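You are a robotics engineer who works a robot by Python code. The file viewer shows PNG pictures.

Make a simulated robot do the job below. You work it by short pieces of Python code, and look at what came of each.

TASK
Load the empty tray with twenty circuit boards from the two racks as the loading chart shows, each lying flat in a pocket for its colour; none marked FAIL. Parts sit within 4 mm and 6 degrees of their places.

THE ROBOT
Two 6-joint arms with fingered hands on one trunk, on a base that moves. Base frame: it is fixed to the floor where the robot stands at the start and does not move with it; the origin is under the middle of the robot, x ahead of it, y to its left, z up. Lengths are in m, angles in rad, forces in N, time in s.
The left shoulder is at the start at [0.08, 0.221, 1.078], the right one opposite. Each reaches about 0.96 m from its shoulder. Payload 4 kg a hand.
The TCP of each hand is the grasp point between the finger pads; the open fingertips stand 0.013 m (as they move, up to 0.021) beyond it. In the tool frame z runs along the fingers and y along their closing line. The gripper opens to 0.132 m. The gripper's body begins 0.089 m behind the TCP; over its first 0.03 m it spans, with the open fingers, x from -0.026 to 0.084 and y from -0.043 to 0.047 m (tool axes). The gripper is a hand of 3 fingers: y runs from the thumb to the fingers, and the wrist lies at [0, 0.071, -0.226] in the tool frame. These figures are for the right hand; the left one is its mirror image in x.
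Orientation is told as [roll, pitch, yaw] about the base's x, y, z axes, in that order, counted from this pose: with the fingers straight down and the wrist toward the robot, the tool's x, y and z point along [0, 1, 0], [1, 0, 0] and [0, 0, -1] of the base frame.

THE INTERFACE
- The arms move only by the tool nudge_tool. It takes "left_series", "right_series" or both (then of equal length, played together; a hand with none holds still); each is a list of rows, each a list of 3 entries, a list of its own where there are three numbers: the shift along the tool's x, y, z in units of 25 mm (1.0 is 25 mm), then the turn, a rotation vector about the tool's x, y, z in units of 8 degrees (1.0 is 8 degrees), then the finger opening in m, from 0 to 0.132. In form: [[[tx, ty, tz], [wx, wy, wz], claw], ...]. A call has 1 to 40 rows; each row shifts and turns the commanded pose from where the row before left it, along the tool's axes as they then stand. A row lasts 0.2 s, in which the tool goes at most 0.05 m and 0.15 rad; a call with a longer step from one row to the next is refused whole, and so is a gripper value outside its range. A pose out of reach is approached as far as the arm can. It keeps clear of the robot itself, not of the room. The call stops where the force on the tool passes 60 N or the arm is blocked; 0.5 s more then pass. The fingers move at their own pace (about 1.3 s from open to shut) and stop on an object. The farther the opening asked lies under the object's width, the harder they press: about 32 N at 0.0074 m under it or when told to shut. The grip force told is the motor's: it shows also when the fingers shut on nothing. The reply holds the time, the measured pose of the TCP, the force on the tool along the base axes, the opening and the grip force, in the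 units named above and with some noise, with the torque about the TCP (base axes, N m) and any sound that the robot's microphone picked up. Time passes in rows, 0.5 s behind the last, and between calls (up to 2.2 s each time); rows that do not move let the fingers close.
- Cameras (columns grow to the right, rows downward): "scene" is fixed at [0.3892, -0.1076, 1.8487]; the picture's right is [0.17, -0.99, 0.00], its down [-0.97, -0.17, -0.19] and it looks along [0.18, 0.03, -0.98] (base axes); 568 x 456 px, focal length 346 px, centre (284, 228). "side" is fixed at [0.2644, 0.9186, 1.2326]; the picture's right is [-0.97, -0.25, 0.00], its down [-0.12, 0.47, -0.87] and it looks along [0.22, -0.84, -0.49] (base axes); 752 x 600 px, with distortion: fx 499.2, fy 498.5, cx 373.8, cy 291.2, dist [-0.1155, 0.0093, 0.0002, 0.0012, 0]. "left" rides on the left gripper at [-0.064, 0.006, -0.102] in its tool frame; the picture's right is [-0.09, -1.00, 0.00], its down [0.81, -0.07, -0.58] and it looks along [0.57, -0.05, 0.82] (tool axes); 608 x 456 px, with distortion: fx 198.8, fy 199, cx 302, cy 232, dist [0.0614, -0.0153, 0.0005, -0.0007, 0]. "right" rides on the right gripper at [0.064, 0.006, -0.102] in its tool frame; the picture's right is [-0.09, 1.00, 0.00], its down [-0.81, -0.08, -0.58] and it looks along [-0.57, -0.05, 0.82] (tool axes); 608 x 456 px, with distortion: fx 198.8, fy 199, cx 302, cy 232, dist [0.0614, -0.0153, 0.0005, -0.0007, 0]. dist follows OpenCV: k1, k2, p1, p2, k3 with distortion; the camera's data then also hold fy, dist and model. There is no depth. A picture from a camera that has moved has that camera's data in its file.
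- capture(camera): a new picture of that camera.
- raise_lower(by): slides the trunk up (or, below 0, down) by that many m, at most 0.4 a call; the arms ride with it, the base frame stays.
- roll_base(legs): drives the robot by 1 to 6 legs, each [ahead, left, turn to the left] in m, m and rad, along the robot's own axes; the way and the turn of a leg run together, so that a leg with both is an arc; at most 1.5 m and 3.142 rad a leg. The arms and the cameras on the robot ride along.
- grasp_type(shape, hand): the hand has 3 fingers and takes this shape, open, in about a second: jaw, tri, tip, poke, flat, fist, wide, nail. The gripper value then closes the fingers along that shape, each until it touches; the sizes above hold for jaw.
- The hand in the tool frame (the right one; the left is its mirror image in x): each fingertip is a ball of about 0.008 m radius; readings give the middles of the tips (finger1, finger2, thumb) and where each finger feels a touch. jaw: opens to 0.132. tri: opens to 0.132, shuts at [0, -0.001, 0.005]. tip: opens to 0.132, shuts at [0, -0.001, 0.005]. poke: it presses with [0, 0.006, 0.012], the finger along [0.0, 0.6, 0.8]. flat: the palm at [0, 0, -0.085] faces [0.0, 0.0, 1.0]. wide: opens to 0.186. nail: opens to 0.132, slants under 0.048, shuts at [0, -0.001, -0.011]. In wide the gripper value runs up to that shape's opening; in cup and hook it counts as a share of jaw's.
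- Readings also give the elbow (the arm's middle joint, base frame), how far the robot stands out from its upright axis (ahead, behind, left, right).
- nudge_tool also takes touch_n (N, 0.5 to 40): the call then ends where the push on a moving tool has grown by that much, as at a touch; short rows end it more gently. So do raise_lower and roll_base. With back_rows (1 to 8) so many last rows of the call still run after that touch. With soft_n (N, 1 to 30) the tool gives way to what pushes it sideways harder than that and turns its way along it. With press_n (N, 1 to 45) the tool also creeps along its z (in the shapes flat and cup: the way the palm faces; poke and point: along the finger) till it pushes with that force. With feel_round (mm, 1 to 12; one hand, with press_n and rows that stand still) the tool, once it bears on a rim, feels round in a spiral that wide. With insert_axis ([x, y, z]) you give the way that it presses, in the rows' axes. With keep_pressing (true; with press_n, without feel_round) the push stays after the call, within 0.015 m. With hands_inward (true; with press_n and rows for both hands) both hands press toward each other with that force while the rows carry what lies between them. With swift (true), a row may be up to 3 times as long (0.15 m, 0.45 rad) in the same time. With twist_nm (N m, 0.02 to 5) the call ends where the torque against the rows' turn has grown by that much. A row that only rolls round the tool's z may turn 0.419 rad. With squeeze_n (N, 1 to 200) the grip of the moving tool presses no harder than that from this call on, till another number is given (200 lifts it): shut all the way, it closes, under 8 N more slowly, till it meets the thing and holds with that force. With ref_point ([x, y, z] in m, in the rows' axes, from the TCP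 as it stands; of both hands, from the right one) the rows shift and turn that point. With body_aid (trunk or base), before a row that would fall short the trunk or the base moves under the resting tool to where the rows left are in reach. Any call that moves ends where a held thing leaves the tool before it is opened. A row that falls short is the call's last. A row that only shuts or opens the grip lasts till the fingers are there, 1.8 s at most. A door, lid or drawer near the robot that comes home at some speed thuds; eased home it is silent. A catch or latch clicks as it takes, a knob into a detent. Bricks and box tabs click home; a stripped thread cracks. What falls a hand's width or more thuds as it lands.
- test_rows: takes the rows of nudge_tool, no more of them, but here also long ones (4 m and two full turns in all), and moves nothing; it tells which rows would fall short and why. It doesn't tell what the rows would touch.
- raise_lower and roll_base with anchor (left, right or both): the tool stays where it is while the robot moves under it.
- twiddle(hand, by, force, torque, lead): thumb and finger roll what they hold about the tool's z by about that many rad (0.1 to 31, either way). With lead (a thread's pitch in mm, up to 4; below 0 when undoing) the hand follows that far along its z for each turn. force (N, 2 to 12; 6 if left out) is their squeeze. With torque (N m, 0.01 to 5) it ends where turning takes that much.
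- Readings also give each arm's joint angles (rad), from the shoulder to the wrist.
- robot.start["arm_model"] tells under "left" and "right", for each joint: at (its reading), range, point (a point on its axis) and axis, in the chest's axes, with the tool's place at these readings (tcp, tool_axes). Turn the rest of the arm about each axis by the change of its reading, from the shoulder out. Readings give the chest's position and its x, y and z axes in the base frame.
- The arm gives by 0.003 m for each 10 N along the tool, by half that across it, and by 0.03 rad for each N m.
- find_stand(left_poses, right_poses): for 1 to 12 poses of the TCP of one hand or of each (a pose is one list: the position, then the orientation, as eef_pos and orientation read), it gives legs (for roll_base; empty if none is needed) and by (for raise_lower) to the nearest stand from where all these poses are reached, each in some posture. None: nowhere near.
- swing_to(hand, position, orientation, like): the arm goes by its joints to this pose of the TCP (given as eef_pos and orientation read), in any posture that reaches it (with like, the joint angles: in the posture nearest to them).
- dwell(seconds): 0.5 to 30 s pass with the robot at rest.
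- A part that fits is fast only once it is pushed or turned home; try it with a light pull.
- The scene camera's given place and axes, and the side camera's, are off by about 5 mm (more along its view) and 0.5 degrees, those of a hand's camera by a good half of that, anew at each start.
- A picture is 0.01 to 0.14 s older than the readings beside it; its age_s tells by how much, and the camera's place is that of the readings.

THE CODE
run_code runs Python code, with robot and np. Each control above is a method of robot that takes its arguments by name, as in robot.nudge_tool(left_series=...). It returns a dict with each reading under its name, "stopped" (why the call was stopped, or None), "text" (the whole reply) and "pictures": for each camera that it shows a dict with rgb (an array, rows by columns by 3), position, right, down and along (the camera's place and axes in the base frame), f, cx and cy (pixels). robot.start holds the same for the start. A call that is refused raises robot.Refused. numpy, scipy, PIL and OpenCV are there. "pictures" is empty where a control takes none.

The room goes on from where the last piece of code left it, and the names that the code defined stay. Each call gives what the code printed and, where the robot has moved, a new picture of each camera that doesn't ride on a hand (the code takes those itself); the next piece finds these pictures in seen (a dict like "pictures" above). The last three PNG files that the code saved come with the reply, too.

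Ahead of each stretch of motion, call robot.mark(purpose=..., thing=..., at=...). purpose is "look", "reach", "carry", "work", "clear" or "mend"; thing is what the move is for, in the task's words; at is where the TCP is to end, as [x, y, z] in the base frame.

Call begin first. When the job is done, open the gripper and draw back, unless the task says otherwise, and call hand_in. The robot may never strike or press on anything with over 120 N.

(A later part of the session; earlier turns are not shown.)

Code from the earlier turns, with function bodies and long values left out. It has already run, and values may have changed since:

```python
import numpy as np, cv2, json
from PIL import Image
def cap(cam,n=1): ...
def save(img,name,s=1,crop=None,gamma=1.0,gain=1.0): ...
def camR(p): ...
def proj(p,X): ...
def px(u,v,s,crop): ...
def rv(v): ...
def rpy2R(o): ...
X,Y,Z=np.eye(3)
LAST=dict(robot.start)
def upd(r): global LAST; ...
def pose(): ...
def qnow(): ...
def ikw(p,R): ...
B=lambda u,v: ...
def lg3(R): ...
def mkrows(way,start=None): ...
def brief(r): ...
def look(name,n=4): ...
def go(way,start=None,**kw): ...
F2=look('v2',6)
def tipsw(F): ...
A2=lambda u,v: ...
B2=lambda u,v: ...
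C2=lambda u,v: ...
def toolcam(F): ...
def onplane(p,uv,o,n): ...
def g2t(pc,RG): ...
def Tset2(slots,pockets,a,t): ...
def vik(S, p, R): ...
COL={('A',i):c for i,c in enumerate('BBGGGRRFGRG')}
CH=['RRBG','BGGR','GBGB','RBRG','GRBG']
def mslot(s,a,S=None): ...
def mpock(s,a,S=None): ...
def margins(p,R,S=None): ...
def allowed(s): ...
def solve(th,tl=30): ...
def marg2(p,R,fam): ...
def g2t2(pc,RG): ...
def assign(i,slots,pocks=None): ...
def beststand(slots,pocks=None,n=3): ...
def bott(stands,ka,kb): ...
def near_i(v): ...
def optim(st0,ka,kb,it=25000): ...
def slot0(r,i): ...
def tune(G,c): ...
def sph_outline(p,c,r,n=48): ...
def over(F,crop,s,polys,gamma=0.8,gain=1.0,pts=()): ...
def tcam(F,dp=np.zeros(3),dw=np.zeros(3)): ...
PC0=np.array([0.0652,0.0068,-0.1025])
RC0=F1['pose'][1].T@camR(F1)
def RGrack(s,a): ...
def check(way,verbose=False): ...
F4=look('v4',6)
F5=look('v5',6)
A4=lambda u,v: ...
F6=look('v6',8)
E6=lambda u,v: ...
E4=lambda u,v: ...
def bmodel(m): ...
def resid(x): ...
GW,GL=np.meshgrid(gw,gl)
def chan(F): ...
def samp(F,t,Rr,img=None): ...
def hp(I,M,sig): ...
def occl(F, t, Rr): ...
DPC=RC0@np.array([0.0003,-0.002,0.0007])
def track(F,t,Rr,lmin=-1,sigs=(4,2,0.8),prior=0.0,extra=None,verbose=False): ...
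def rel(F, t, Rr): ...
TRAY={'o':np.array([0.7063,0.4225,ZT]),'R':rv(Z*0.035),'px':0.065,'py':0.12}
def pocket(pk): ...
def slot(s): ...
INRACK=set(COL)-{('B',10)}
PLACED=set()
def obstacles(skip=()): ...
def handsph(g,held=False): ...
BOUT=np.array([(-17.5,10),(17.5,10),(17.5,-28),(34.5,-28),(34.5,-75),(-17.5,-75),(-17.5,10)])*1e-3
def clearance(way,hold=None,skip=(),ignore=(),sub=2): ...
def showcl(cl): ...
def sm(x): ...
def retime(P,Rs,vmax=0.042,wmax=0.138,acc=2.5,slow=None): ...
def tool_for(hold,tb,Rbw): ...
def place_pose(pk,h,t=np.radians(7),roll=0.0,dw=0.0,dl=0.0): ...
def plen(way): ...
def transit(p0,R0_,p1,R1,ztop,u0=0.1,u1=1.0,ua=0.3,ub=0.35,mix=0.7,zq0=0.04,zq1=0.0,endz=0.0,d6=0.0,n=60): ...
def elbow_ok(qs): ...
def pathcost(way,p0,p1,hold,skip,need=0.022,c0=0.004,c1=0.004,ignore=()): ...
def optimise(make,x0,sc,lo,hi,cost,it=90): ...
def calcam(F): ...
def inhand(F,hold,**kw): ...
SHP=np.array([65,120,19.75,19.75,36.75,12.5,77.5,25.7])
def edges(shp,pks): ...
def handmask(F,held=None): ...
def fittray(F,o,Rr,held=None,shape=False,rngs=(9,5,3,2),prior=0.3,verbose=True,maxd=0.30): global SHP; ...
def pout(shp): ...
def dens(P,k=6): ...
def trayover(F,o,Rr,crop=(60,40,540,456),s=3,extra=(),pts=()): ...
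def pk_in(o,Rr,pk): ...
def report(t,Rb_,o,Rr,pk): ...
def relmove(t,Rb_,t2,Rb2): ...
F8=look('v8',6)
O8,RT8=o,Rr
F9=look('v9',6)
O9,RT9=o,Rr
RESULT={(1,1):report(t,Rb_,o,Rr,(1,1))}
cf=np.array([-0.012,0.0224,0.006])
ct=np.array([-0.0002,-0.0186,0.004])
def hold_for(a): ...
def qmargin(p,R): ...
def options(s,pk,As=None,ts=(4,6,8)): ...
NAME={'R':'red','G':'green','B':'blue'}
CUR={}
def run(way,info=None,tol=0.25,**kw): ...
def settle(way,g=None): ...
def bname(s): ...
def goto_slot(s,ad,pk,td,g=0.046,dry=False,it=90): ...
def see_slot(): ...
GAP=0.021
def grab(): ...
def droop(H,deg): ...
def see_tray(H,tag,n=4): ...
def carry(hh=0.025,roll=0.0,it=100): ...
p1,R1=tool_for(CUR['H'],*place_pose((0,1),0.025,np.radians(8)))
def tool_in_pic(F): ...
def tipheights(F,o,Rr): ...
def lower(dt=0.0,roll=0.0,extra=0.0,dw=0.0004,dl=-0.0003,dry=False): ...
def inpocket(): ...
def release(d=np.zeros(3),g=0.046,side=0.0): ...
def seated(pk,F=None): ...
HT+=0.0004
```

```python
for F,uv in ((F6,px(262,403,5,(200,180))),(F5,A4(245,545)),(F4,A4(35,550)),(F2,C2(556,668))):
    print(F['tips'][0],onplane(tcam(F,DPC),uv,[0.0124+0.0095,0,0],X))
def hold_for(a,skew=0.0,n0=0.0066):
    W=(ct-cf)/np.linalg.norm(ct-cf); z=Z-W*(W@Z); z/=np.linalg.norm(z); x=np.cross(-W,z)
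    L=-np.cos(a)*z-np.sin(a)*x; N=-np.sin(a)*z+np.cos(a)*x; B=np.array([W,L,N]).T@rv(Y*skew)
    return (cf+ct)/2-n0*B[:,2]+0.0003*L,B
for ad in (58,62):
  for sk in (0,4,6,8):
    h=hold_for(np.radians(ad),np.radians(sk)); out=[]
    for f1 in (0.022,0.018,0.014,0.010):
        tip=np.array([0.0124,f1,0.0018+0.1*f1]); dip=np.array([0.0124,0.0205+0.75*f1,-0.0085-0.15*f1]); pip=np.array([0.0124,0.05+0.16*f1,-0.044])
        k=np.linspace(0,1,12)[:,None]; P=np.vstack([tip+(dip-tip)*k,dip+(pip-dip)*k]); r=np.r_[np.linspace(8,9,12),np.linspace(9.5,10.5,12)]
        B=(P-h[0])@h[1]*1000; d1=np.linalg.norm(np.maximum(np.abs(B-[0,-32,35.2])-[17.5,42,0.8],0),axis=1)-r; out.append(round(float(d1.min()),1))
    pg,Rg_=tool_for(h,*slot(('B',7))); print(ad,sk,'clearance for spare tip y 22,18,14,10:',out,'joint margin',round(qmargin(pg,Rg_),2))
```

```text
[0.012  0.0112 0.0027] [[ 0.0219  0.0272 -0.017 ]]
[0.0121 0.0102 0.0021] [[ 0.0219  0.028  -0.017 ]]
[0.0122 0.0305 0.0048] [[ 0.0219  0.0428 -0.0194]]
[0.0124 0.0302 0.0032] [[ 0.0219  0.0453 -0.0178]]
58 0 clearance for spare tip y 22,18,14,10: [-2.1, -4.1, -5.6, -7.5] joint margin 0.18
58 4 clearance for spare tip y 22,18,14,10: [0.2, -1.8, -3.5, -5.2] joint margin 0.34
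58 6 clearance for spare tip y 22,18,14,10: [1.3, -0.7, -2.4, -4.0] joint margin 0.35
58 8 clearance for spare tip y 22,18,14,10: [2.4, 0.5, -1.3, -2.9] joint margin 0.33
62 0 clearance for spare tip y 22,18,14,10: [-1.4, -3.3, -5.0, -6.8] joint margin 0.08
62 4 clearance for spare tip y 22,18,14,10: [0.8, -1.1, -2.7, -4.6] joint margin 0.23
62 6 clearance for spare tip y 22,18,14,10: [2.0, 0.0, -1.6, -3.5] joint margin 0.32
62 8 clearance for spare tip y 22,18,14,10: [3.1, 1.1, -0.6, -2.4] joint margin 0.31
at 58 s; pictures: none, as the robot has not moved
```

```python
def handsph(g,held=False):
    S=[]; h=g/2+0.008
    for x,sg,hh in ((0.0124,1,(0.0105 if held is True else held) if held else h),(-0.0124,1,0.0228 if held else h),(0,-1,0.0183 if held else h)):
        tip=np.array([x,sg*hh,0.0018+0.1*hh]); dip=np.array([x,sg*(0.0185+0.82*hh if sg>0 else 0.0135+0.82*hh),-0.0155-0.07*hh]); pip=np.array([x,sg*(0.048+0.16*hh),-0.047]); mcp=np.array([x,sg*0.025,-0.085])
        for a,b,ra,rb,n in ((tip,dip,0.008,0.0092,3),(dip,pip,0.0095,0.011,5),(pip,mcp,0.012,0.013,4)):
            for k in np.arange(n)/n: S.append(np.r_[a+(b-a)*k,ra+(rb-ra)*k])
    S+=[[0,0.005,-0.112,0.036],[-0.04,0.005,-0.122,0.017],[0.068,0.017,-0.106,0.015],[0.068,-0.004,-0.106,0.015],[0.045,0.007,-0.11,0.01],[0,0.03,-0.165,0.04],[0,0.071,-0.226,0.062]]
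    return np.array(S)
def spare_clear(h,f1):
    S=handsph(0.02,f1)[:9]; k=np.linspace(0,1,4)[:-1,None]; S=np.vstack([a+(b-a)*k for a,b in zip(S[:-1],S[1:])]); B=(S[:,:3]-h[0])@h[1]*1000
    return round(float((np.linalg.norm(np.maximum(np.abs(B-[0,-32,35.2])-[17.5,42,0.8],0),axis=1)-S[:,3]*1000).min()),1)
for ad in (60,64,67):
  for sk in (6,8,10):
    h=hold_for(np.radians(ad),np.radians(sk),0.006); pg,Rg_=tool_for(h,*slot(('B',7)))
    pm=[round(min(qmargin(*tool_for(h,*place_pose((3,1),hh,np.radians(5),np.radians(ro)))) for hh in (0.005,0.027)),2) for ro in (0,3)]
    print(ad,sk,[spare_clear(h,f) for f in (0.031,0.022,0.018,0.014,0.010)],'slot',round(min(qmargin(pg,Rg_),qmargin(pg+0.05*Z,Rg_)),2),'pocket',pm,clearance([(pg,Rg_,0.046)],skip=[('B',7)]))
```

```text
60 6 [6.4, 0.1, -2.6, -5.1, -7.5] slot 0.34 pocket [np.float64(0.19), np.float64(0.17)] [(np.float64(0.0066490263880698355), (1, ('B', 8)))]
60 8 [7.5, 1.3, -1.4, -4.0, -6.3] slot 0.33 pocket [np.float64(0.21), np.float64(0.19)] [(np.float64(0.007791582720244274), (1, ('B', 8)))]
60 10 [8.7, 2.4, -0.3, -2.8, -5.2] slot 0.31 pocket [np.float64(0.23), np.float64(0.21)] [(np.float64(0.008929352465200694), (1, ('B', 8)))]
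64 6 [6.9, 0.5, -2.1, -4.5, -7.0] slot 0.25 pocket [np.float64(0.21), np.float64(0.19)] [(np.float64(0.0073864751741690386), (2, ('B', 8)))]
64 8 [8.1, 1.7, -0.9, -3.4, -5.9] slot 0.28 pocket [np.float64(0.22), np.float64(0.2)] [(np.float64(0.008514635387408135), (2, ('B', 8)))]
64 10 [9.3, 2.9, 0.3, -2.3, -4.7] slot 0.25 pocket [np.float64(0.24), np.float64(0.22)] [(np.float64(0.008637609188539726), (38, 'rackB'))]
67 6 [7.3, 1.0, -1.7, -4.2, -6.4] slot 0.12 pocket [np.float64(0.21), np.float64(0.2)] [(np.float64(0.0017115405982950187), (38, 'rackB'))]
67 8 [8.5, 2.1, -0.6, -3.0, -5.4] slot 0.22 pocket [np.float64(0.23), np.float64(0.21)] [(np.float64(0.0017077930732306845), (38, 'rackB'))]
67 10 [9.6, 3.3, 0.6, -1.9, -4.3] slot 0.19 pocket [np.float64(0.25), np.float64(0.23)] [(np.float64(0.001705523906101243), (38, 'rackB'))]
at 58 s; pictures: none, as the robot has not moved
```

```python
def goto_slot(s,ad,pk,td,skew=0.0,n0=0.0066,g=0.046,dry=False,it=100,c0=0.003):
    h=hold_for(np.radians(ad),np.radians(skew),n0); pg,Rg_=tool_for(h,*slot(s)); p,R=pose(); CUR.update(s=s,a=ad,pk=pk,t=td,h=h)
    assert COL[s]==CH[pk[0]][pk[1]] and pk not in PLACED and s in INRACK
    def make(x):
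        w=transit(pg,Rg_,p,R,x[0],u0=x[1],ua=x[2],ub=x[3],mix=x[4],d6=x[5],endz=x[6],u1=x[7],zq0=0.025,zq1=0.0)
        return [(a,b,g) for a,b in (w[:-1][::-1]+[(pg,Rg_)])]
    way,info=optimise(make,[0.95,0.1,0.28,0.35,0.4,0.15,0.3,0.97],[0.012,0.03,0.05,0.06,0.15,0.05,0.2,0.03],[0.91,0.04,0.1,0.1,0.0,-0.1,0,0.85],[1.04,0.28,0.5,0.8,1.0,0.4,1,1],lambda w:pathcost(w,p,pg,None,(),c0=c0,c1=0.004,need=0.02),it)
    if dry: return way,info
    robot.mark(purpose='reach',thing=bname(s),at=pg.round(4).tolist())
    run(settle(way),info); return see_slot()
def see_slot():
    s=CUR['s']; F=look('g%s%d'%s,4); t0,R0_=slot(s); t0=t0-(calcam(F)['position']-F['position'])
    if s not in (('B',7),('A',6)):
        t,Rb_,cc=track(F,t0,R0_,-0.046,prior=0.5)
    else:
        # the board is hidden behind the FAIL board: measure that one, the next stands one pitch behind it
        tf,Rf=slot((s[0],s[1]+1)); tf=tf-(calcam(F)['position']-F['position']); t,Rb_,cc=track(F,tf,Rf,-0.040,prior=1.0,extra=(GL>-0.011)|(GL<-0.029)); CUR['fail']=rel(F,t,Rb_)
        print('FAIL board off nominal',((t-tf)*1000).round(1)); t=t+(t0-tf)
    hb=rel(F,t,Rb_); h=CUR['h']; CUR.update(hb=hb,cc=cc)
    tw=t+calcam(F)['position']-F['position']
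    print('slot',s,'cc %.2f'%cc,'board off nominal mm',((tw-slot(s)[0])*1000).round(1),'| board rel. to grip W,L,N mm',(h[1].T@(hb[0]-h[0])*1000).round(1),'deg',np.degrees(lg3(h[1].T@hb[1])).round(1))
    b=np.c_[BOUT,np.zeros(len(BOUT))]
    Image.fromarray(over(F,np.array((220,150,410,340)),4,[(proj(F,b@Rb_.T+t),(255,0,255))])).save('a.png'); return F
goto_slot(('B',7),63,(3,1),5,skew=9,n0=0.006,it=140);
S3=cap('scene',10); save(S3['rgb'],'b.png',14,(345,225,415,295))
```

```text
plan [0.94  0.04  0.367 0.214 0.157 0.295 0.222 0.944] {'pen': 0.09, 'm': 0.167, 'dq': 0.22, 'elb': 0.152, 'n': 21, 'len': 0.704, 'cl': '16 20 26 32 38 43 48 53 56 59 48 45 43 30 21 19 22 34 20 3 5'}
t 63.7 stop None pos [0.5409, -0.3591, 0.8774] ori [-1.116, 0.231, 1.618] F [-1.1, 0.8, 0.3] gap 0.0457 grip 0.1
  tips [[0.0128, 0.031, 0.0047], [-0.0124, 0.0311, 0.0046], [-0.0005, -0.0305, 0.0042]] q [1.227, -0.175, 0.0, 1.897, 0.487, -0.375, -2.538]
  ! right joints allow a turn about the tool's z of: [5.76, 0.0]
  err mm [ 2.5 -1.  -1.4] rot [-0.0027 -0.0009  0.0041]
FAIL board off nominal [-1.5 -0.7  0.7]
slot ('B', 7) cc 0.91 board off nominal mm [-1.5 -0.7  0.7] | board rel. to grip W,L,N mm [-0.8  1.7  4.4] deg [0.6 0.6 0.2]
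at 64 s; pictures: scene, side, a.png, b.png
```

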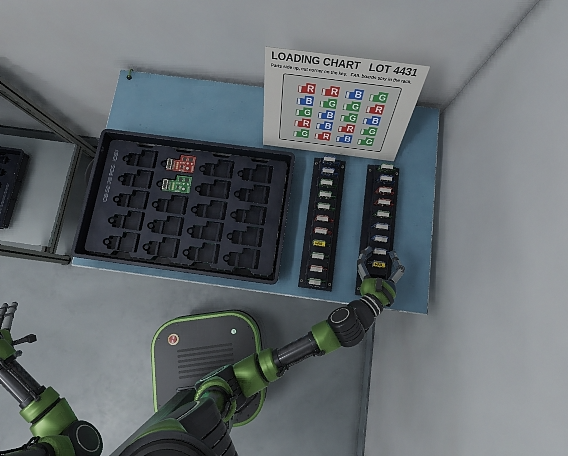

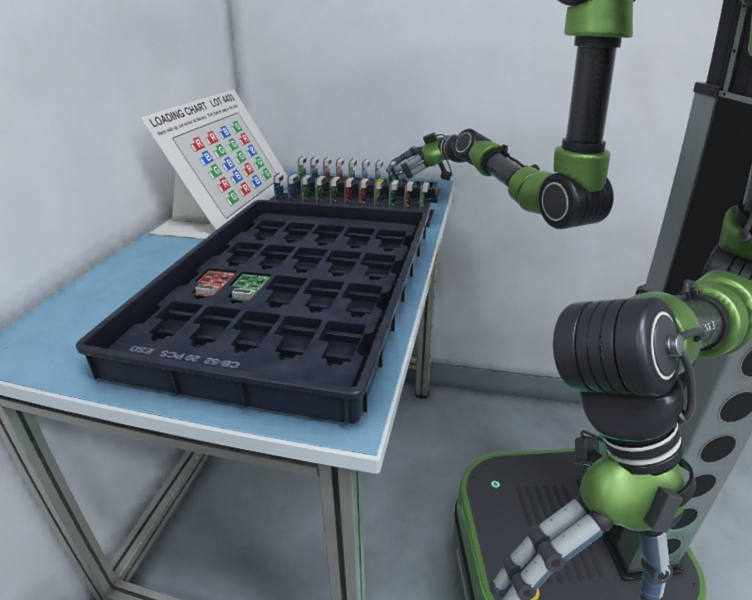

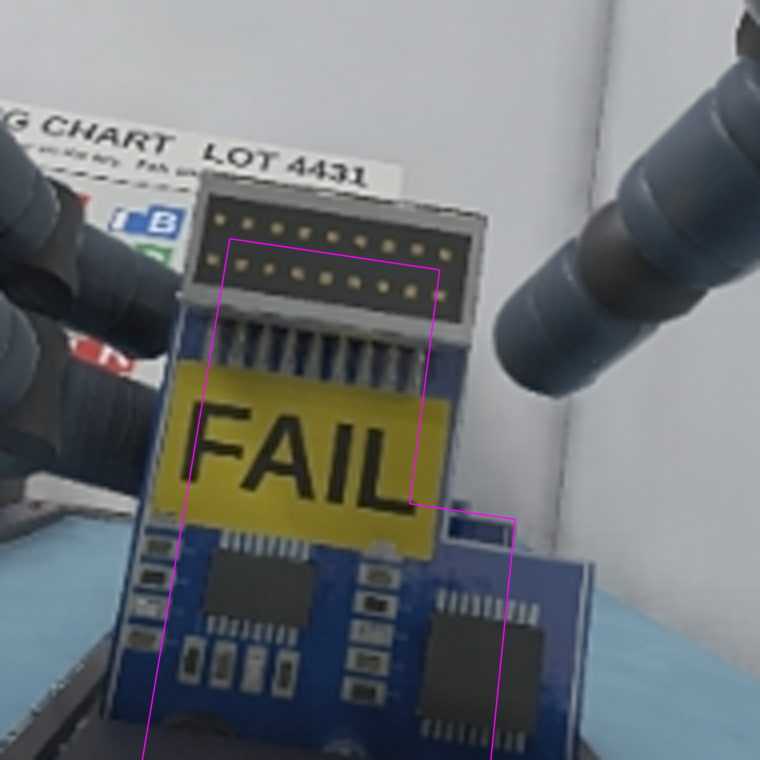

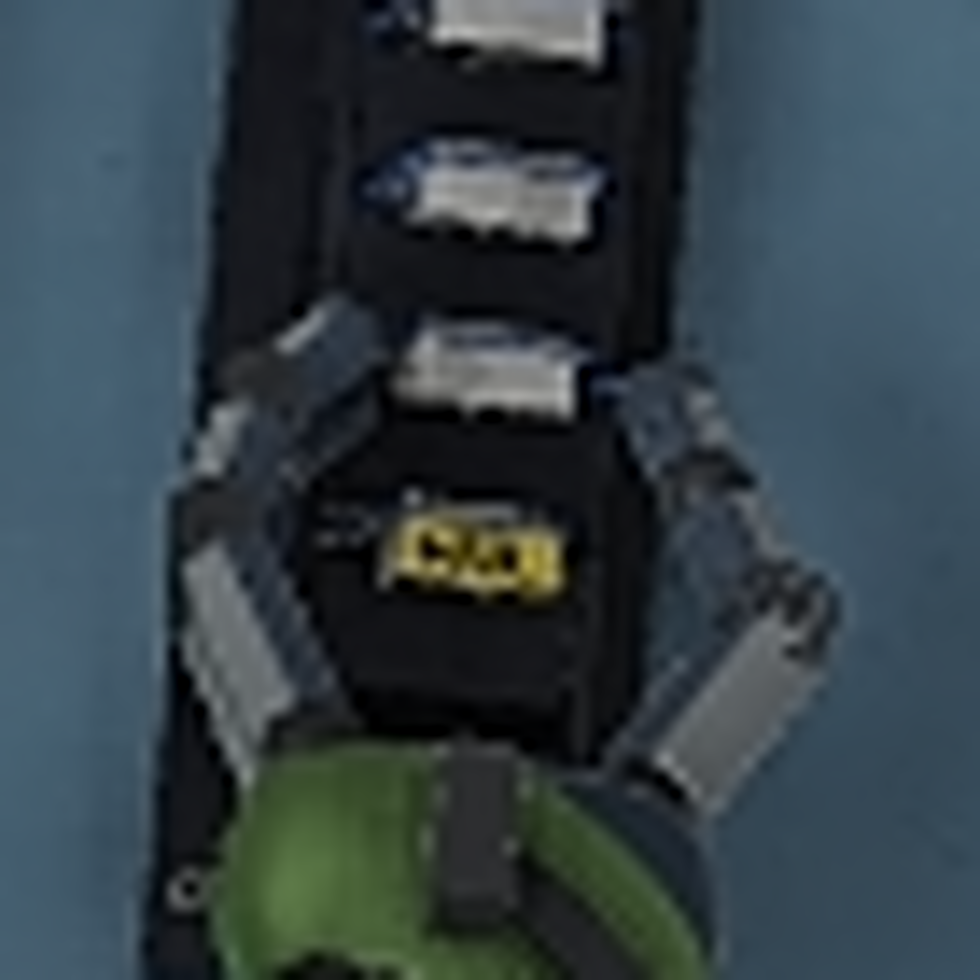

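```python
def measured(): return np.array(LAST['right_eef_pos']),rpy2R(LAST['right_orientation'])
CMDP=list(measured())
def pose(): return CMDP[0].copy(),CMDP[1].copy()
def go(way,start=None,gain=0.3,quiet=True,**kw):
    r=upd(robot.nudge_tool(right_series=mkrows(way,start),**kw)); p,R=measured(); e=p-way[-1][0]; w=lg3(R@way[-1][1].T)
    if r['stopped']: gain=1.0
    CMDP[:]=[way[-1][0]+gain*e,rv(gain*w)@way[-1][1]]
    print('t',r['time'],'STOP '+r['stopped'] if r['stopped'] else '','F',r['right_contact_force'],'gap',r['right_finger_gap'],'grip',r['right_gripper_force'],'tips y',[t[1] for t in r['right_fingertips']],'err mm',(e*1000).round(1),'mrad',(w*1000).round(0),'q',qnow().round(2))
    known=('time','left_','right_','trunk travel','robot x','stands out','chest','right joints allow')
    for l in r['text'].split('\n'):
        if not l.startswith(known): print('  !',l)
    return r
h,hb=CUR['h'],CUR['hb']; p,R=pose(); p2=p+R@(h[1]@np.array([-0.0006,0.0015,0.0039]))
r=go([(p+(p2-p)*0.7,R,0.040),(p2,R,0.035),(p2,R,0.031),(p2,R,0.025)],squeeze_n=2.5); print(r.get('right_touch'),r['right_fingertips'])
F=look('cB7',4); t0=CUR['fail']; Hf,t,Rb_,cc=inhand(F,(t0[0]-R.T@(p2-p),t0[1]),lmin=-0.04,prior=1.0,extra=(GL>-0.011)|(GL<-0.029))
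save(F['rgb'],'a.png',4,(200,150,410,340),gamma=0.8)
S3=cap('scene',10); save(S3['rgb'],'b.png',14,(345,225,415,295))
```

```text
t 66.1  F [0.8, 0.0, -0.8] gap 0.0281 grip 2.2 tips y [0.0199, 0.0225, -0.0223] err mm [ 0.4 -0.7  1.2] mrad [0. 0. 0.] q [ 1.24 -0.18  1.91  0.5  -0.39 -2.55]
[None, [-0.01, 0.0162, 0.0057], [-0.0016, -0.014, 0.0031]] [[0.0122, 0.0199, 0.0047], [-0.0123, 0.0225, 0.0053], [0.0004, -0.0223, 0.0021]]
in hand: cc 0.90 shift mm [ 0.1 -0.6  0.3] turn deg [ 0.6 -0.1 -0.1] tips [[-20.8, -1.1, -33.8], [25.1, -0.4, -25.3]]
at 66 s; pictures: scene, side, a.png, b.png
```

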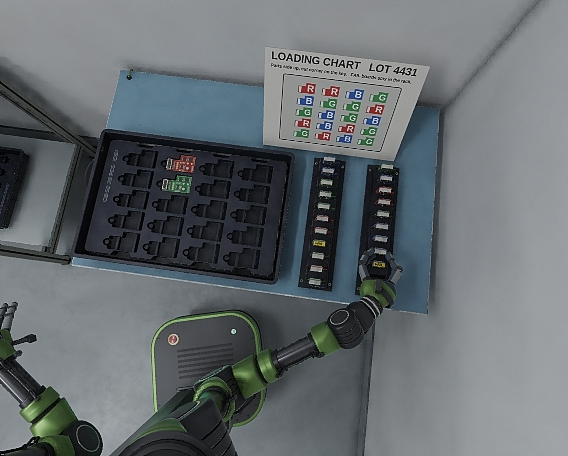

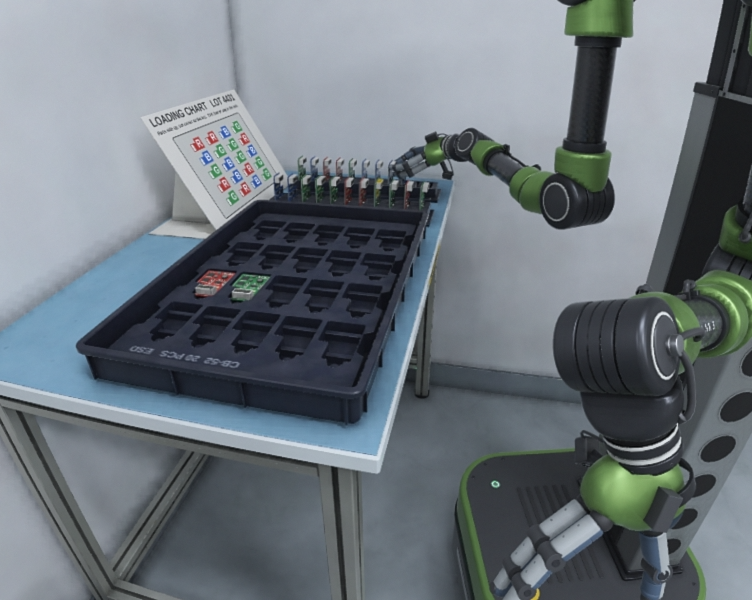

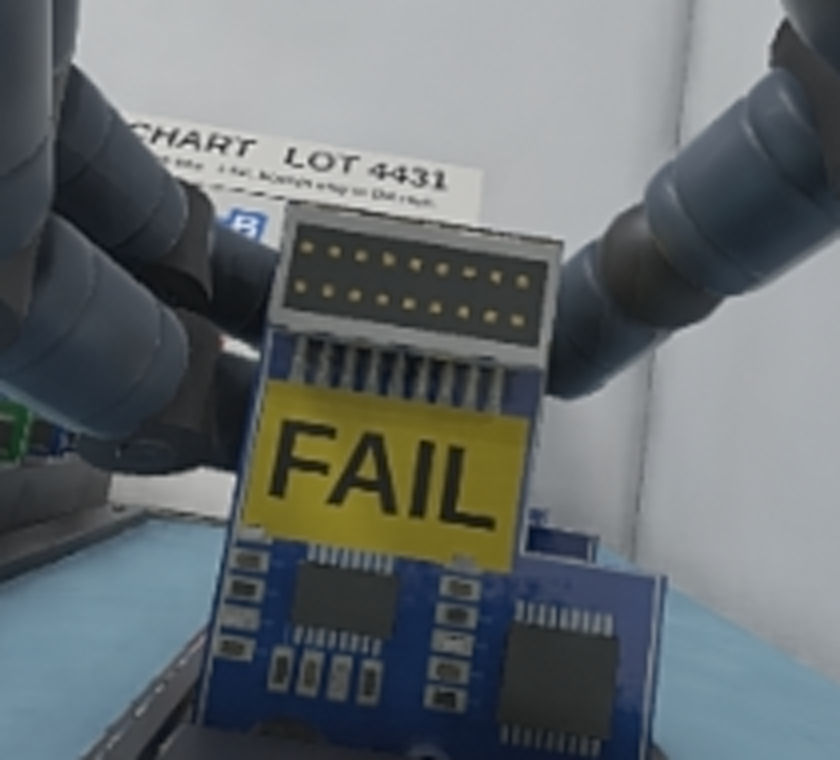

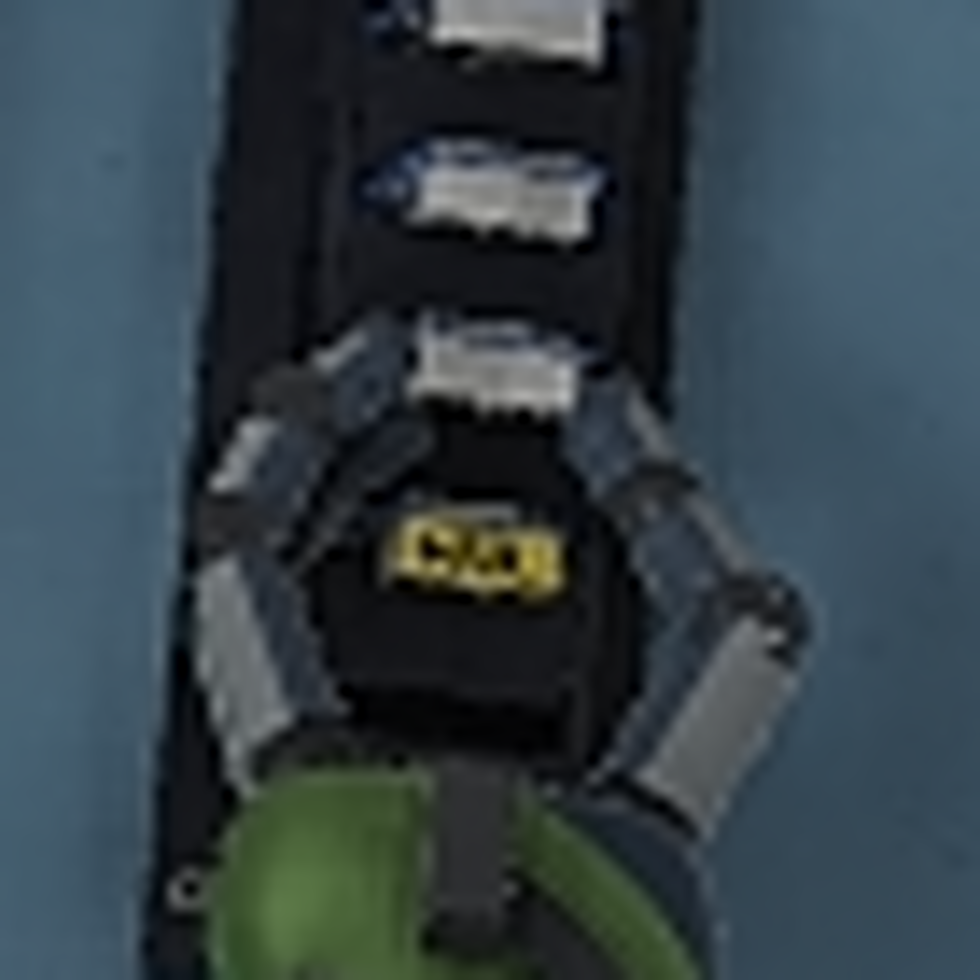

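```python
Bq=Hf[1]; tips=np.array(r['right_fingertips'])
for i in (1,2):
    n=np.array(r['right_touch'][i])-tips[i]; print(i,(Bq.T@n*1000).round(1),(Bq.T@(np.array(r['right_touch'][i])-Hf[0])*1000+[0,0,36]).round(1))
print((Bq.T@(np.array([0.0,-0.0223,0.004])-Hf[0])*1000+[0,0,36]).round(1),(Bq.T@(np.array([-0.0122,0.0225,0.005])-Hf[0])*1000+[0,0,36]).round(1))
D3=cap('side',16); save(D3['rgb'],'a.png',16,(365,145,430,195)); save(S3['rgb'],'b.png',28,(362,238,400,274),gamma=0.7)
```

```text
1 [ 6.6 -0.7  0.7] [-14.1  -1.8   2.9]
2 [-8.4 -0.6 -1.8] [16.7 -1.   8.9]
[25.2 -0.9  8.8] [-20.8  -1.    2.5]
at 66 s; pictures: a.png, b.png
```

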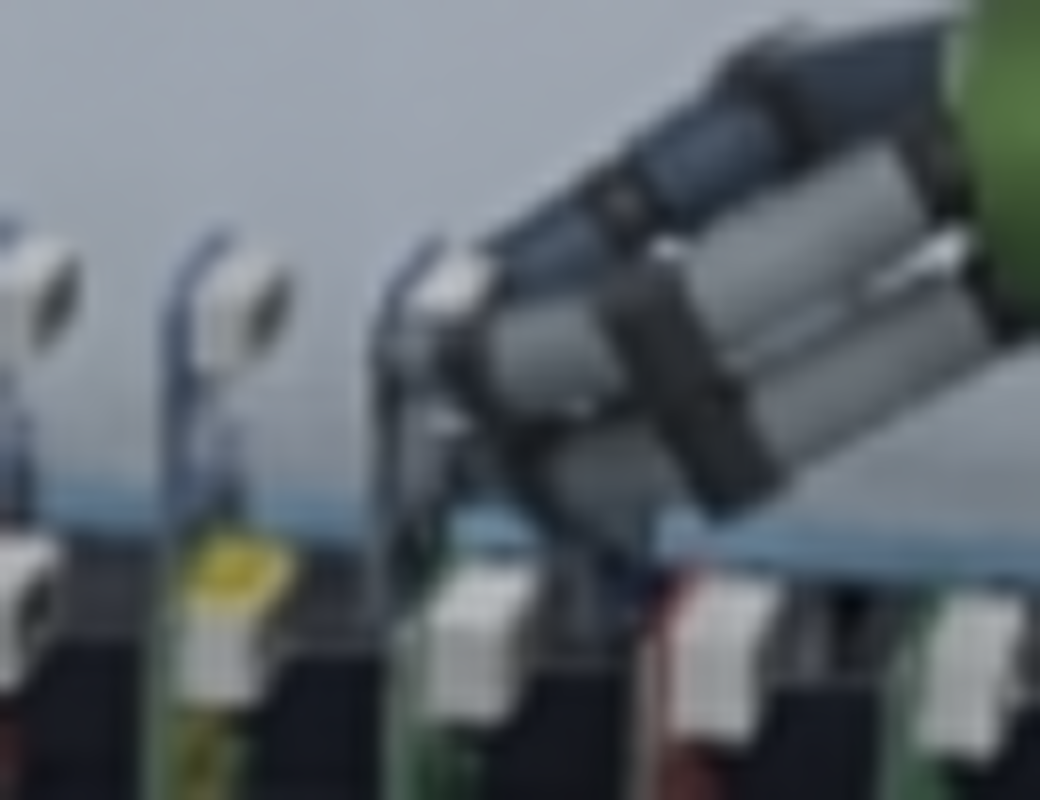

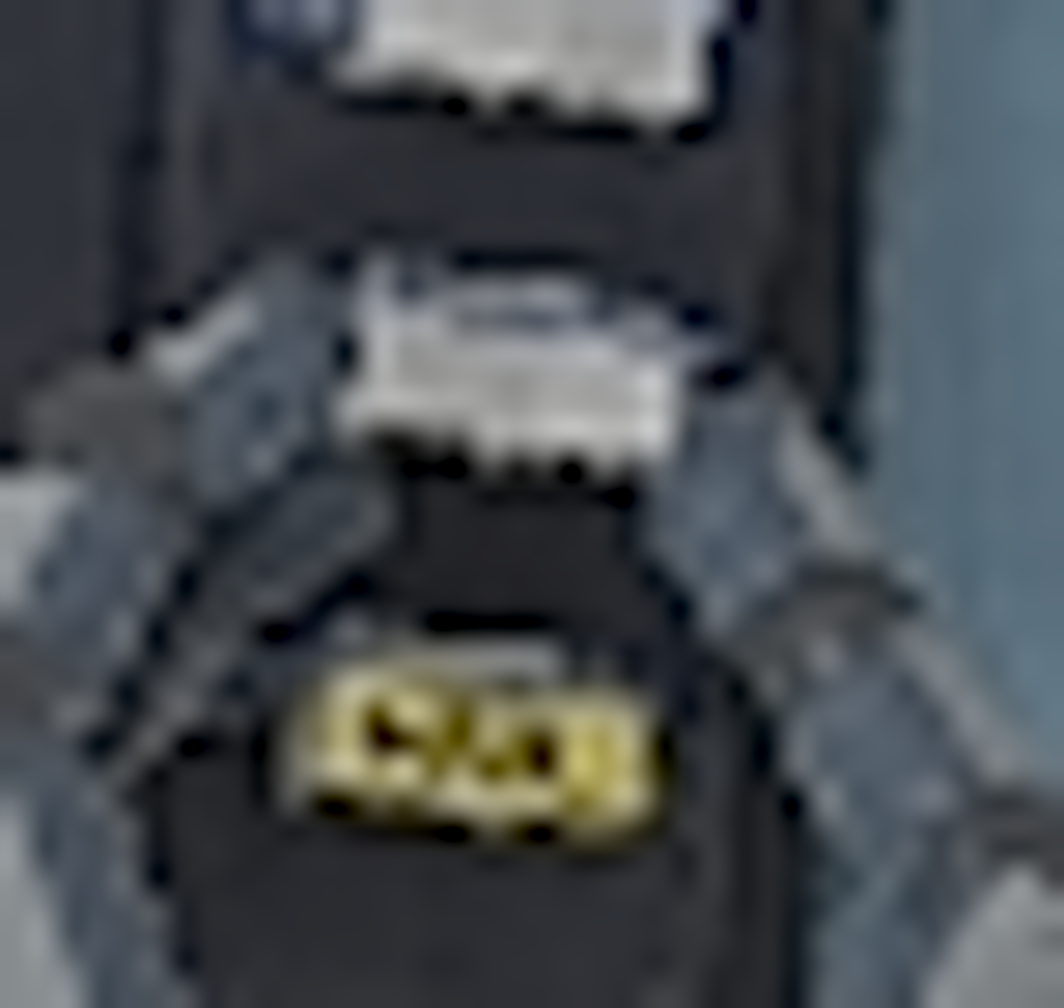

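```python
robot.mark(purpose='carry',thing='blue circuit board to its pocket (row 4 from the far side, column 2 from the left)',at=[0.515,0.295,0.856])
p,R=pose()
r=go([(p+np.array([0,0,dz]),R,0.025) for dz in (0.003,0.011,0.024,0.039,0.051,0.056)],squeeze_n=2.5); INRACK.discard(('B',7))
F=look('uB7',4); h=CUR['h']; H,t,Rb_,cc=inhand(F,(h[0]+h[1][:,0]*0.002,h[1]),lmin=-0.05,prior=0.5); CUR.update(H=H,cc=cc)
save(F['rgb'],'a.png',4,(200,170,410,440),gamma=0.8)
```

```text
t 67.8  F [0.1, 0.9, -0.3] gap 0.0269 grip 2.3 tips y [0.0199, 0.0225, -0.022] err mm [-0.1 -0.6  0. ] mrad [0. 0. 0.] q [ 1.24 -0.16  2.06  0.37 -0.54 -2.4 ]
in hand: cc 0.92 shift mm [-1.2 -0.8 -0. ] turn deg [-0.7 -1.3 -1.2] tips [[-22.1, 0.5, 3.7], [23.9, 1.2, 9.2]]
at 68 s; pictures: scene, side, a.png
```

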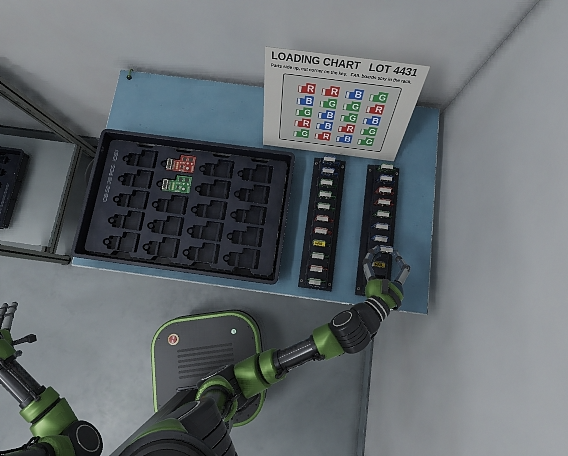

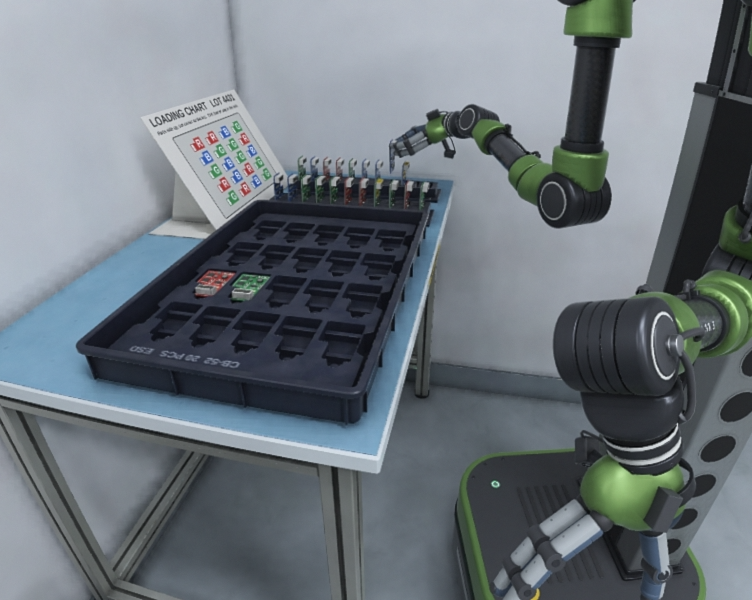

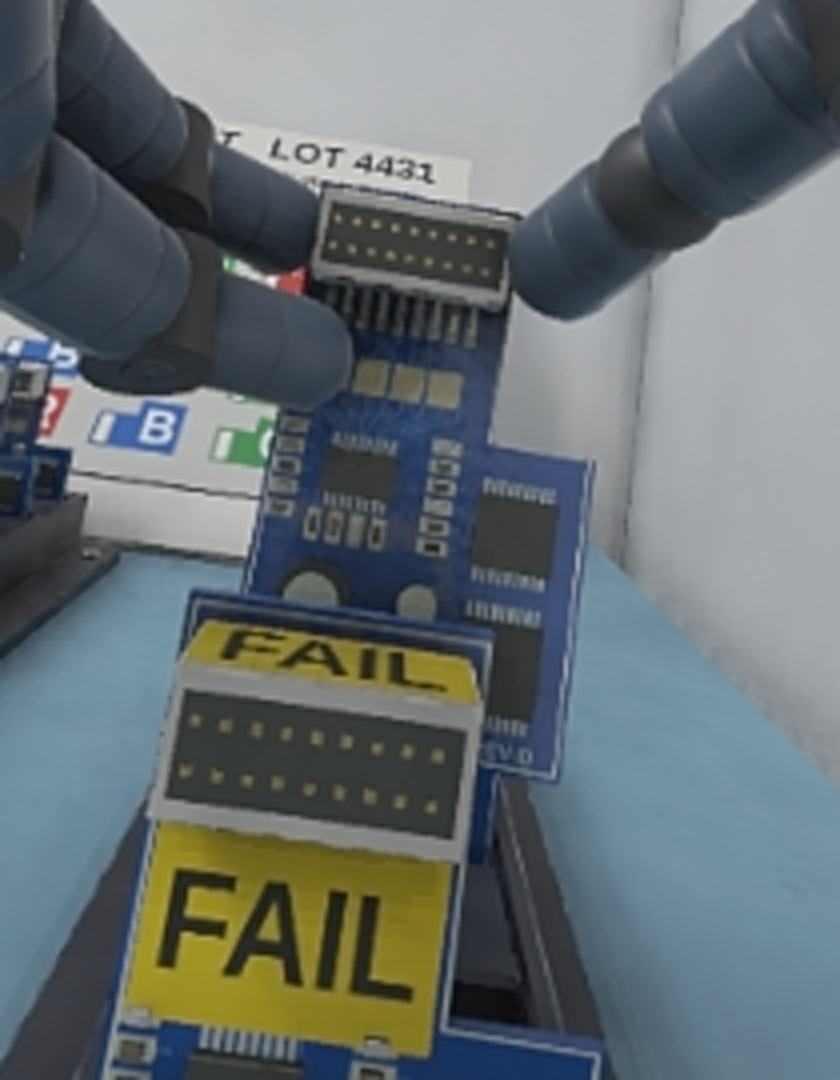

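```python
def carry(hh=0.025,roll=0.0,it=100,inslot=True,dw=0.0):
    s,pk,H=CUR['s'],CUR['pk'],CUR['H']; p,R=pose(); td=CUR['t']
    p1,R1=tool_for(H,*place_pose(pk,hh,np.radians(td),roll,dw=dw,dl=-0.0008)); Hd=droop(H,3)
    bot=np.array([[-0.0175,-0.075,0],[0.0345,-0.075,0]])@H[1].T+H[0]; b0=bot@R.T+p
    def cost(way):
        c,info=pathcost(way,p,p1,Hd,(),c0=0.008 if inslot else 0.012,c1=CUR.get('c1',0.006),ignore=('rack'+s[0],))
        if info is None or not inslot: return c,info
        pen=0; prev=(p,R)
        for w in way[:7]:
            for f in (0.33,0.66,1):
                pp=prev[0]+(w[0]-prev[0])*f; RR=prev[1]@rv(lg3(prev[1].T@w[1])*f); b=bot@RR.T+pp-b0
                if b[:,2].min()<0.045: pen=max(pen,(np.hypot(b[:,0],b[:,1])-0.001-1.0*np.maximum(b[:,2]-0.032,0)).max())
            prev=w[:2]
        info['pen']=round(float(info['pen']+pen*150),3); return c+pen*150,info
    make=lambda x:[(a,b,GAP) for a,b in transit(p,R,p1,R1,x[0],u0=x[1],ua=x[2],ub=x[3],mix=x[4],d6=x[5],endz=x[6],zq0=0.05 if inslot else 0.02)]
    way,info=optimise(make,[1.0 if s[0]=='B' else 0.965,0.09 if inslot else 0.04,0.3,0.33,0.4,0.15,0.1],[0.01,0.025,0.05,0.06,0.15,0.05,0.2],[0.93,0.0,0.12,0.1,0.0,-0.1,0],[1.06,0.3,0.55,0.7,1.0,0.4,1],cost,it)
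    robot.mark(purpose='carry',thing=f"{NAME[COL[s]]} circuit board to its pocket (row {pk[0]+1} from the far side, column {pk[1]+1} from the left)",at=(p1-(hh-0.0035)*Z).round(4).tolist())
    run(settle(way),info,squeeze_n=15); return see_tray(droop(H,3),'h')
def lower(dt=0.0,roll=0.0,extra=0.0,dw=0.0005,dl=-0.0005,yaw=-0.5,dry=False):
    F,o,Rr,t,Rb_,pk=[CUR[k] for k in('F','o','Rr','bt','bR','pk')]; assert CUR['cc']>0.75 and CUR['inf'][1]>0.6 and CUR['inf'][0]>60
    tilt=lg3(Rr.T@Rb_)[0]+np.radians(dt); Ry=Rr@rv(Z*np.radians(yaw))@rv(Y*roll); Rb2=Ry@rv(X*tilt); dR=Rb2@Rb_.T
    pp,Rp=tool_in_pic(F); tips=np.array([cf,ct])@Rp.T+pp; m=tips.mean(0); mb=Rb_.T@(m-t)
    zm=HT+extra-(((tips-m)@dR.T)@Rr[:,2]).min(); h0=zm-mb[2]; tf=min(tilt,np.arcsin((h0+0.0046-0.03*abs(roll))/0.063))
    m2=pk_in(o,Rr,pk)+Rr@np.array([dw,dl,0])+Ry@rv(X*tf)@mb; m2+=Rr[:,2]*(zm-(m2-o)@Rr[:,2])
    p,R=pose(); p2,R2=p+(m2+dR@(pp-m)-pp),dR@R; w=lg3(R.T@R2); way=[]; print('move mm',((p2-p)*1000).round(1),'turn',np.degrees(lg3(dR)).round(1),'final h %.1f tilt %.1f'%(h0*1000,np.degrees(tf)))
    assert np.linalg.norm((p2-p)[:2])<0.009 and -0.04<p2[2]-p[2]<0
    for s_,sz in zip([0.7,1,1,1,1],[0.18,0.5,0.8,0.96,1]):
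        q=p+(p2-p)*s_; q[2]=p[2]+(p2[2]-p[2])*sz; way.append((q,R@rv(w*s_),GAP))
    mg,_=check(way)
    if dry: return way
    assert mg>0.05
    run(way,gain=0.0); return see_tray(CUR['H'],'l')
CUR['t']=7
carry(hh=0.026,inslot=False);
```

```text
plan [0.994 0.018 0.318 0.33  0.325 0.178 0.161] {'pen': 0.0, 'm': 0.15, 'dq': 0.15, 'elb': 0.16, 'n': 19, 'len': 0.685, 'cl': '19 17 19 41 29 24 22 29 44 40 46 54 49 43 37 31 24 17 11'}
t 73.4  F [1.1, -0.2, 0.4] gap 0.0221 grip 7.1 tips y [0.0135, 0.0222, -0.0199] err mm [-1.1  1.8  0.8] mrad [ 6. -1.  0.] q [-0.62  0.29  1.75 -0.63 -1.57 -2.79]
in hand: cc 0.92 shift mm [-0.2  0.4 -1.5] turn deg [ 2.9 -2.5  1.4] tips [[-21.2, 0.2, 5.9], [22.3, 1.4, 9.5]]
tray fit: n 281 inl 0.89 med 0.26 o [0.7053 0.4218 0.8367] rot deg [-0.01  0.54  2.07] 
board vs pocket: origin mm [-1.1  2.9 25.1] tilt/roll/yaw deg [13.3 -3.2  1. ] corners [[-18.7, 12.8, 24.9], [16.3, 13.1, 26.9], [17.1, -23.8, 18.1], [34.1, -23.7, 19.1], [35.2, -69.4, 8.3], [-16.7, -69.9, 5.3]]
at 73 s; pictures: scene, side, b.png
```

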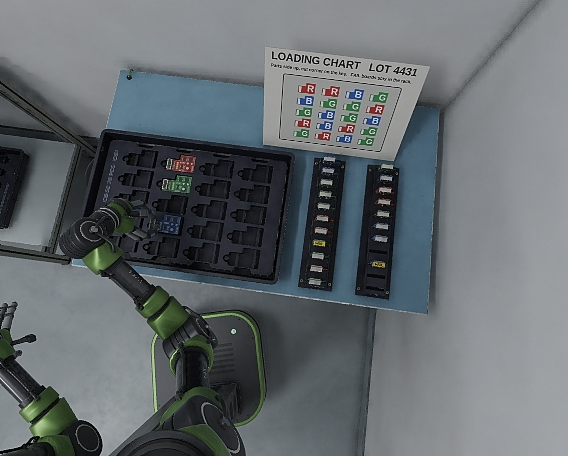

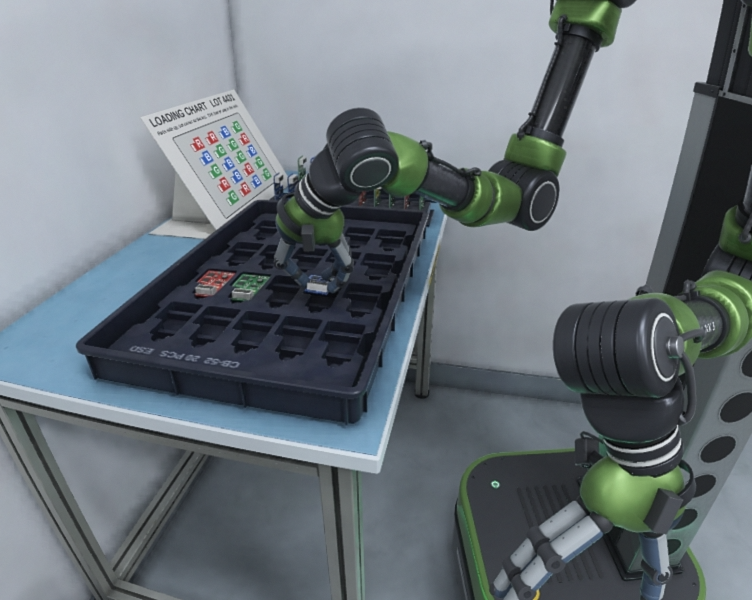

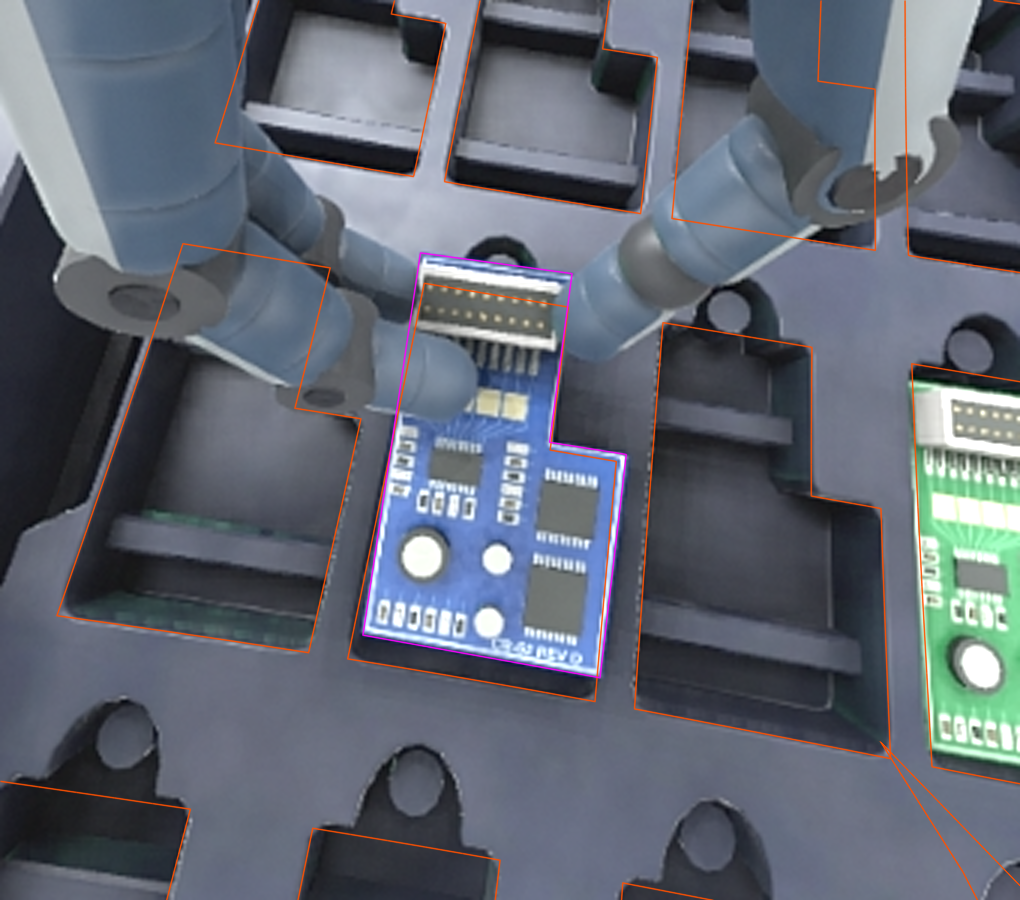

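```python
def finish(tw=0.6,tl=-0.3,**kw):
    ok_=inpocket(); d=CUR['d']; ya=lg3(CUR['Q'])[2]; cw=tw-(d[0]+ya*20); cl=tl-d[1]
    if not ok_: print('not clear of the edges'); return False
    c=np.array([cw,cl,0.3])*1e-3 if max(abs(cw),abs(cl))>1.0 else np.zeros(3)
    return release(c,**kw)
lower(dt=-1.5); finish()
```

```text
move mm [  2.2  -2.5 -20.7] turn [-1.6  3.2 -1.1] final h 4.4 tilt 8.2
t 75.1  F [-0.3, 0.5, 0.6] gap 0.0233 grip 8.5 tips y [0.0143, 0.0222, -0.0199] err mm [-0.8  0.2  2. ] mrad [ 3. -1.  2.] q [-0.6   0.3   1.68 -0.6  -1.57 -2.78]
in hand: cc 0.91 shift mm [-0.2 -0.2  0.4] turn deg [-1.9 -0.4 -0.3] tips [[-20.9, 0.1, 5.6], [22.5, 1.4, 9.0]]
tray fit: n 254 inl 0.80 med 0.26 o [0.7059 0.4221 0.836 ] rot deg [-0.    0.51  2.11] 
board vs pocket: origin mm [-0.2 -0.7  5.8] tilt/roll/yaw deg [ 9.8 -0.4 -0.7] corners [[-17.6, 9.7, 5.8], [17.4, 9.2, 6.0], [17.0, -28.2, -0.5], [34.0, -28.4, -0.4], [33.4, -74.7, -8.4], [-18.6, -74.1, -8.7]]
gaps mm [2.3 1.3 2.5 2.9 2.8 3.4 2.5 2.7 2.5]
t 77.3  F [-0.1, 0.3, -0.1] gap 0.0448 grip 0.0 tips y [0.0312, 0.031, -0.0319] err mm [-0.   0.2  0.7] mrad [ 3. -1.  2.] q [-0.6   0.32  1.69 -0.6  -1.59 -2.79]
tray fit: n 274 inl 0.85 med 0.27 o [0.7067 0.4221 0.8362] rot deg [-0.03  0.5   2.09] 
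board vs pocket: origin mm [ 0.9 -0.7 -5.7] tilt/roll/yaw deg [-0.3 -0.   0.6] corners [[-16.7, 9.1, -7.3], [18.3, 9.4, -7.3], [18.7, -28.6, -7.2], [35.7, -28.4, -7.2], [36.2, -75.4, -6.9], [-15.8, -75.9, -7.0]]
SEATED (3, 1) cc 0.90
at 77 s; pictures: scene, side, c.png
```

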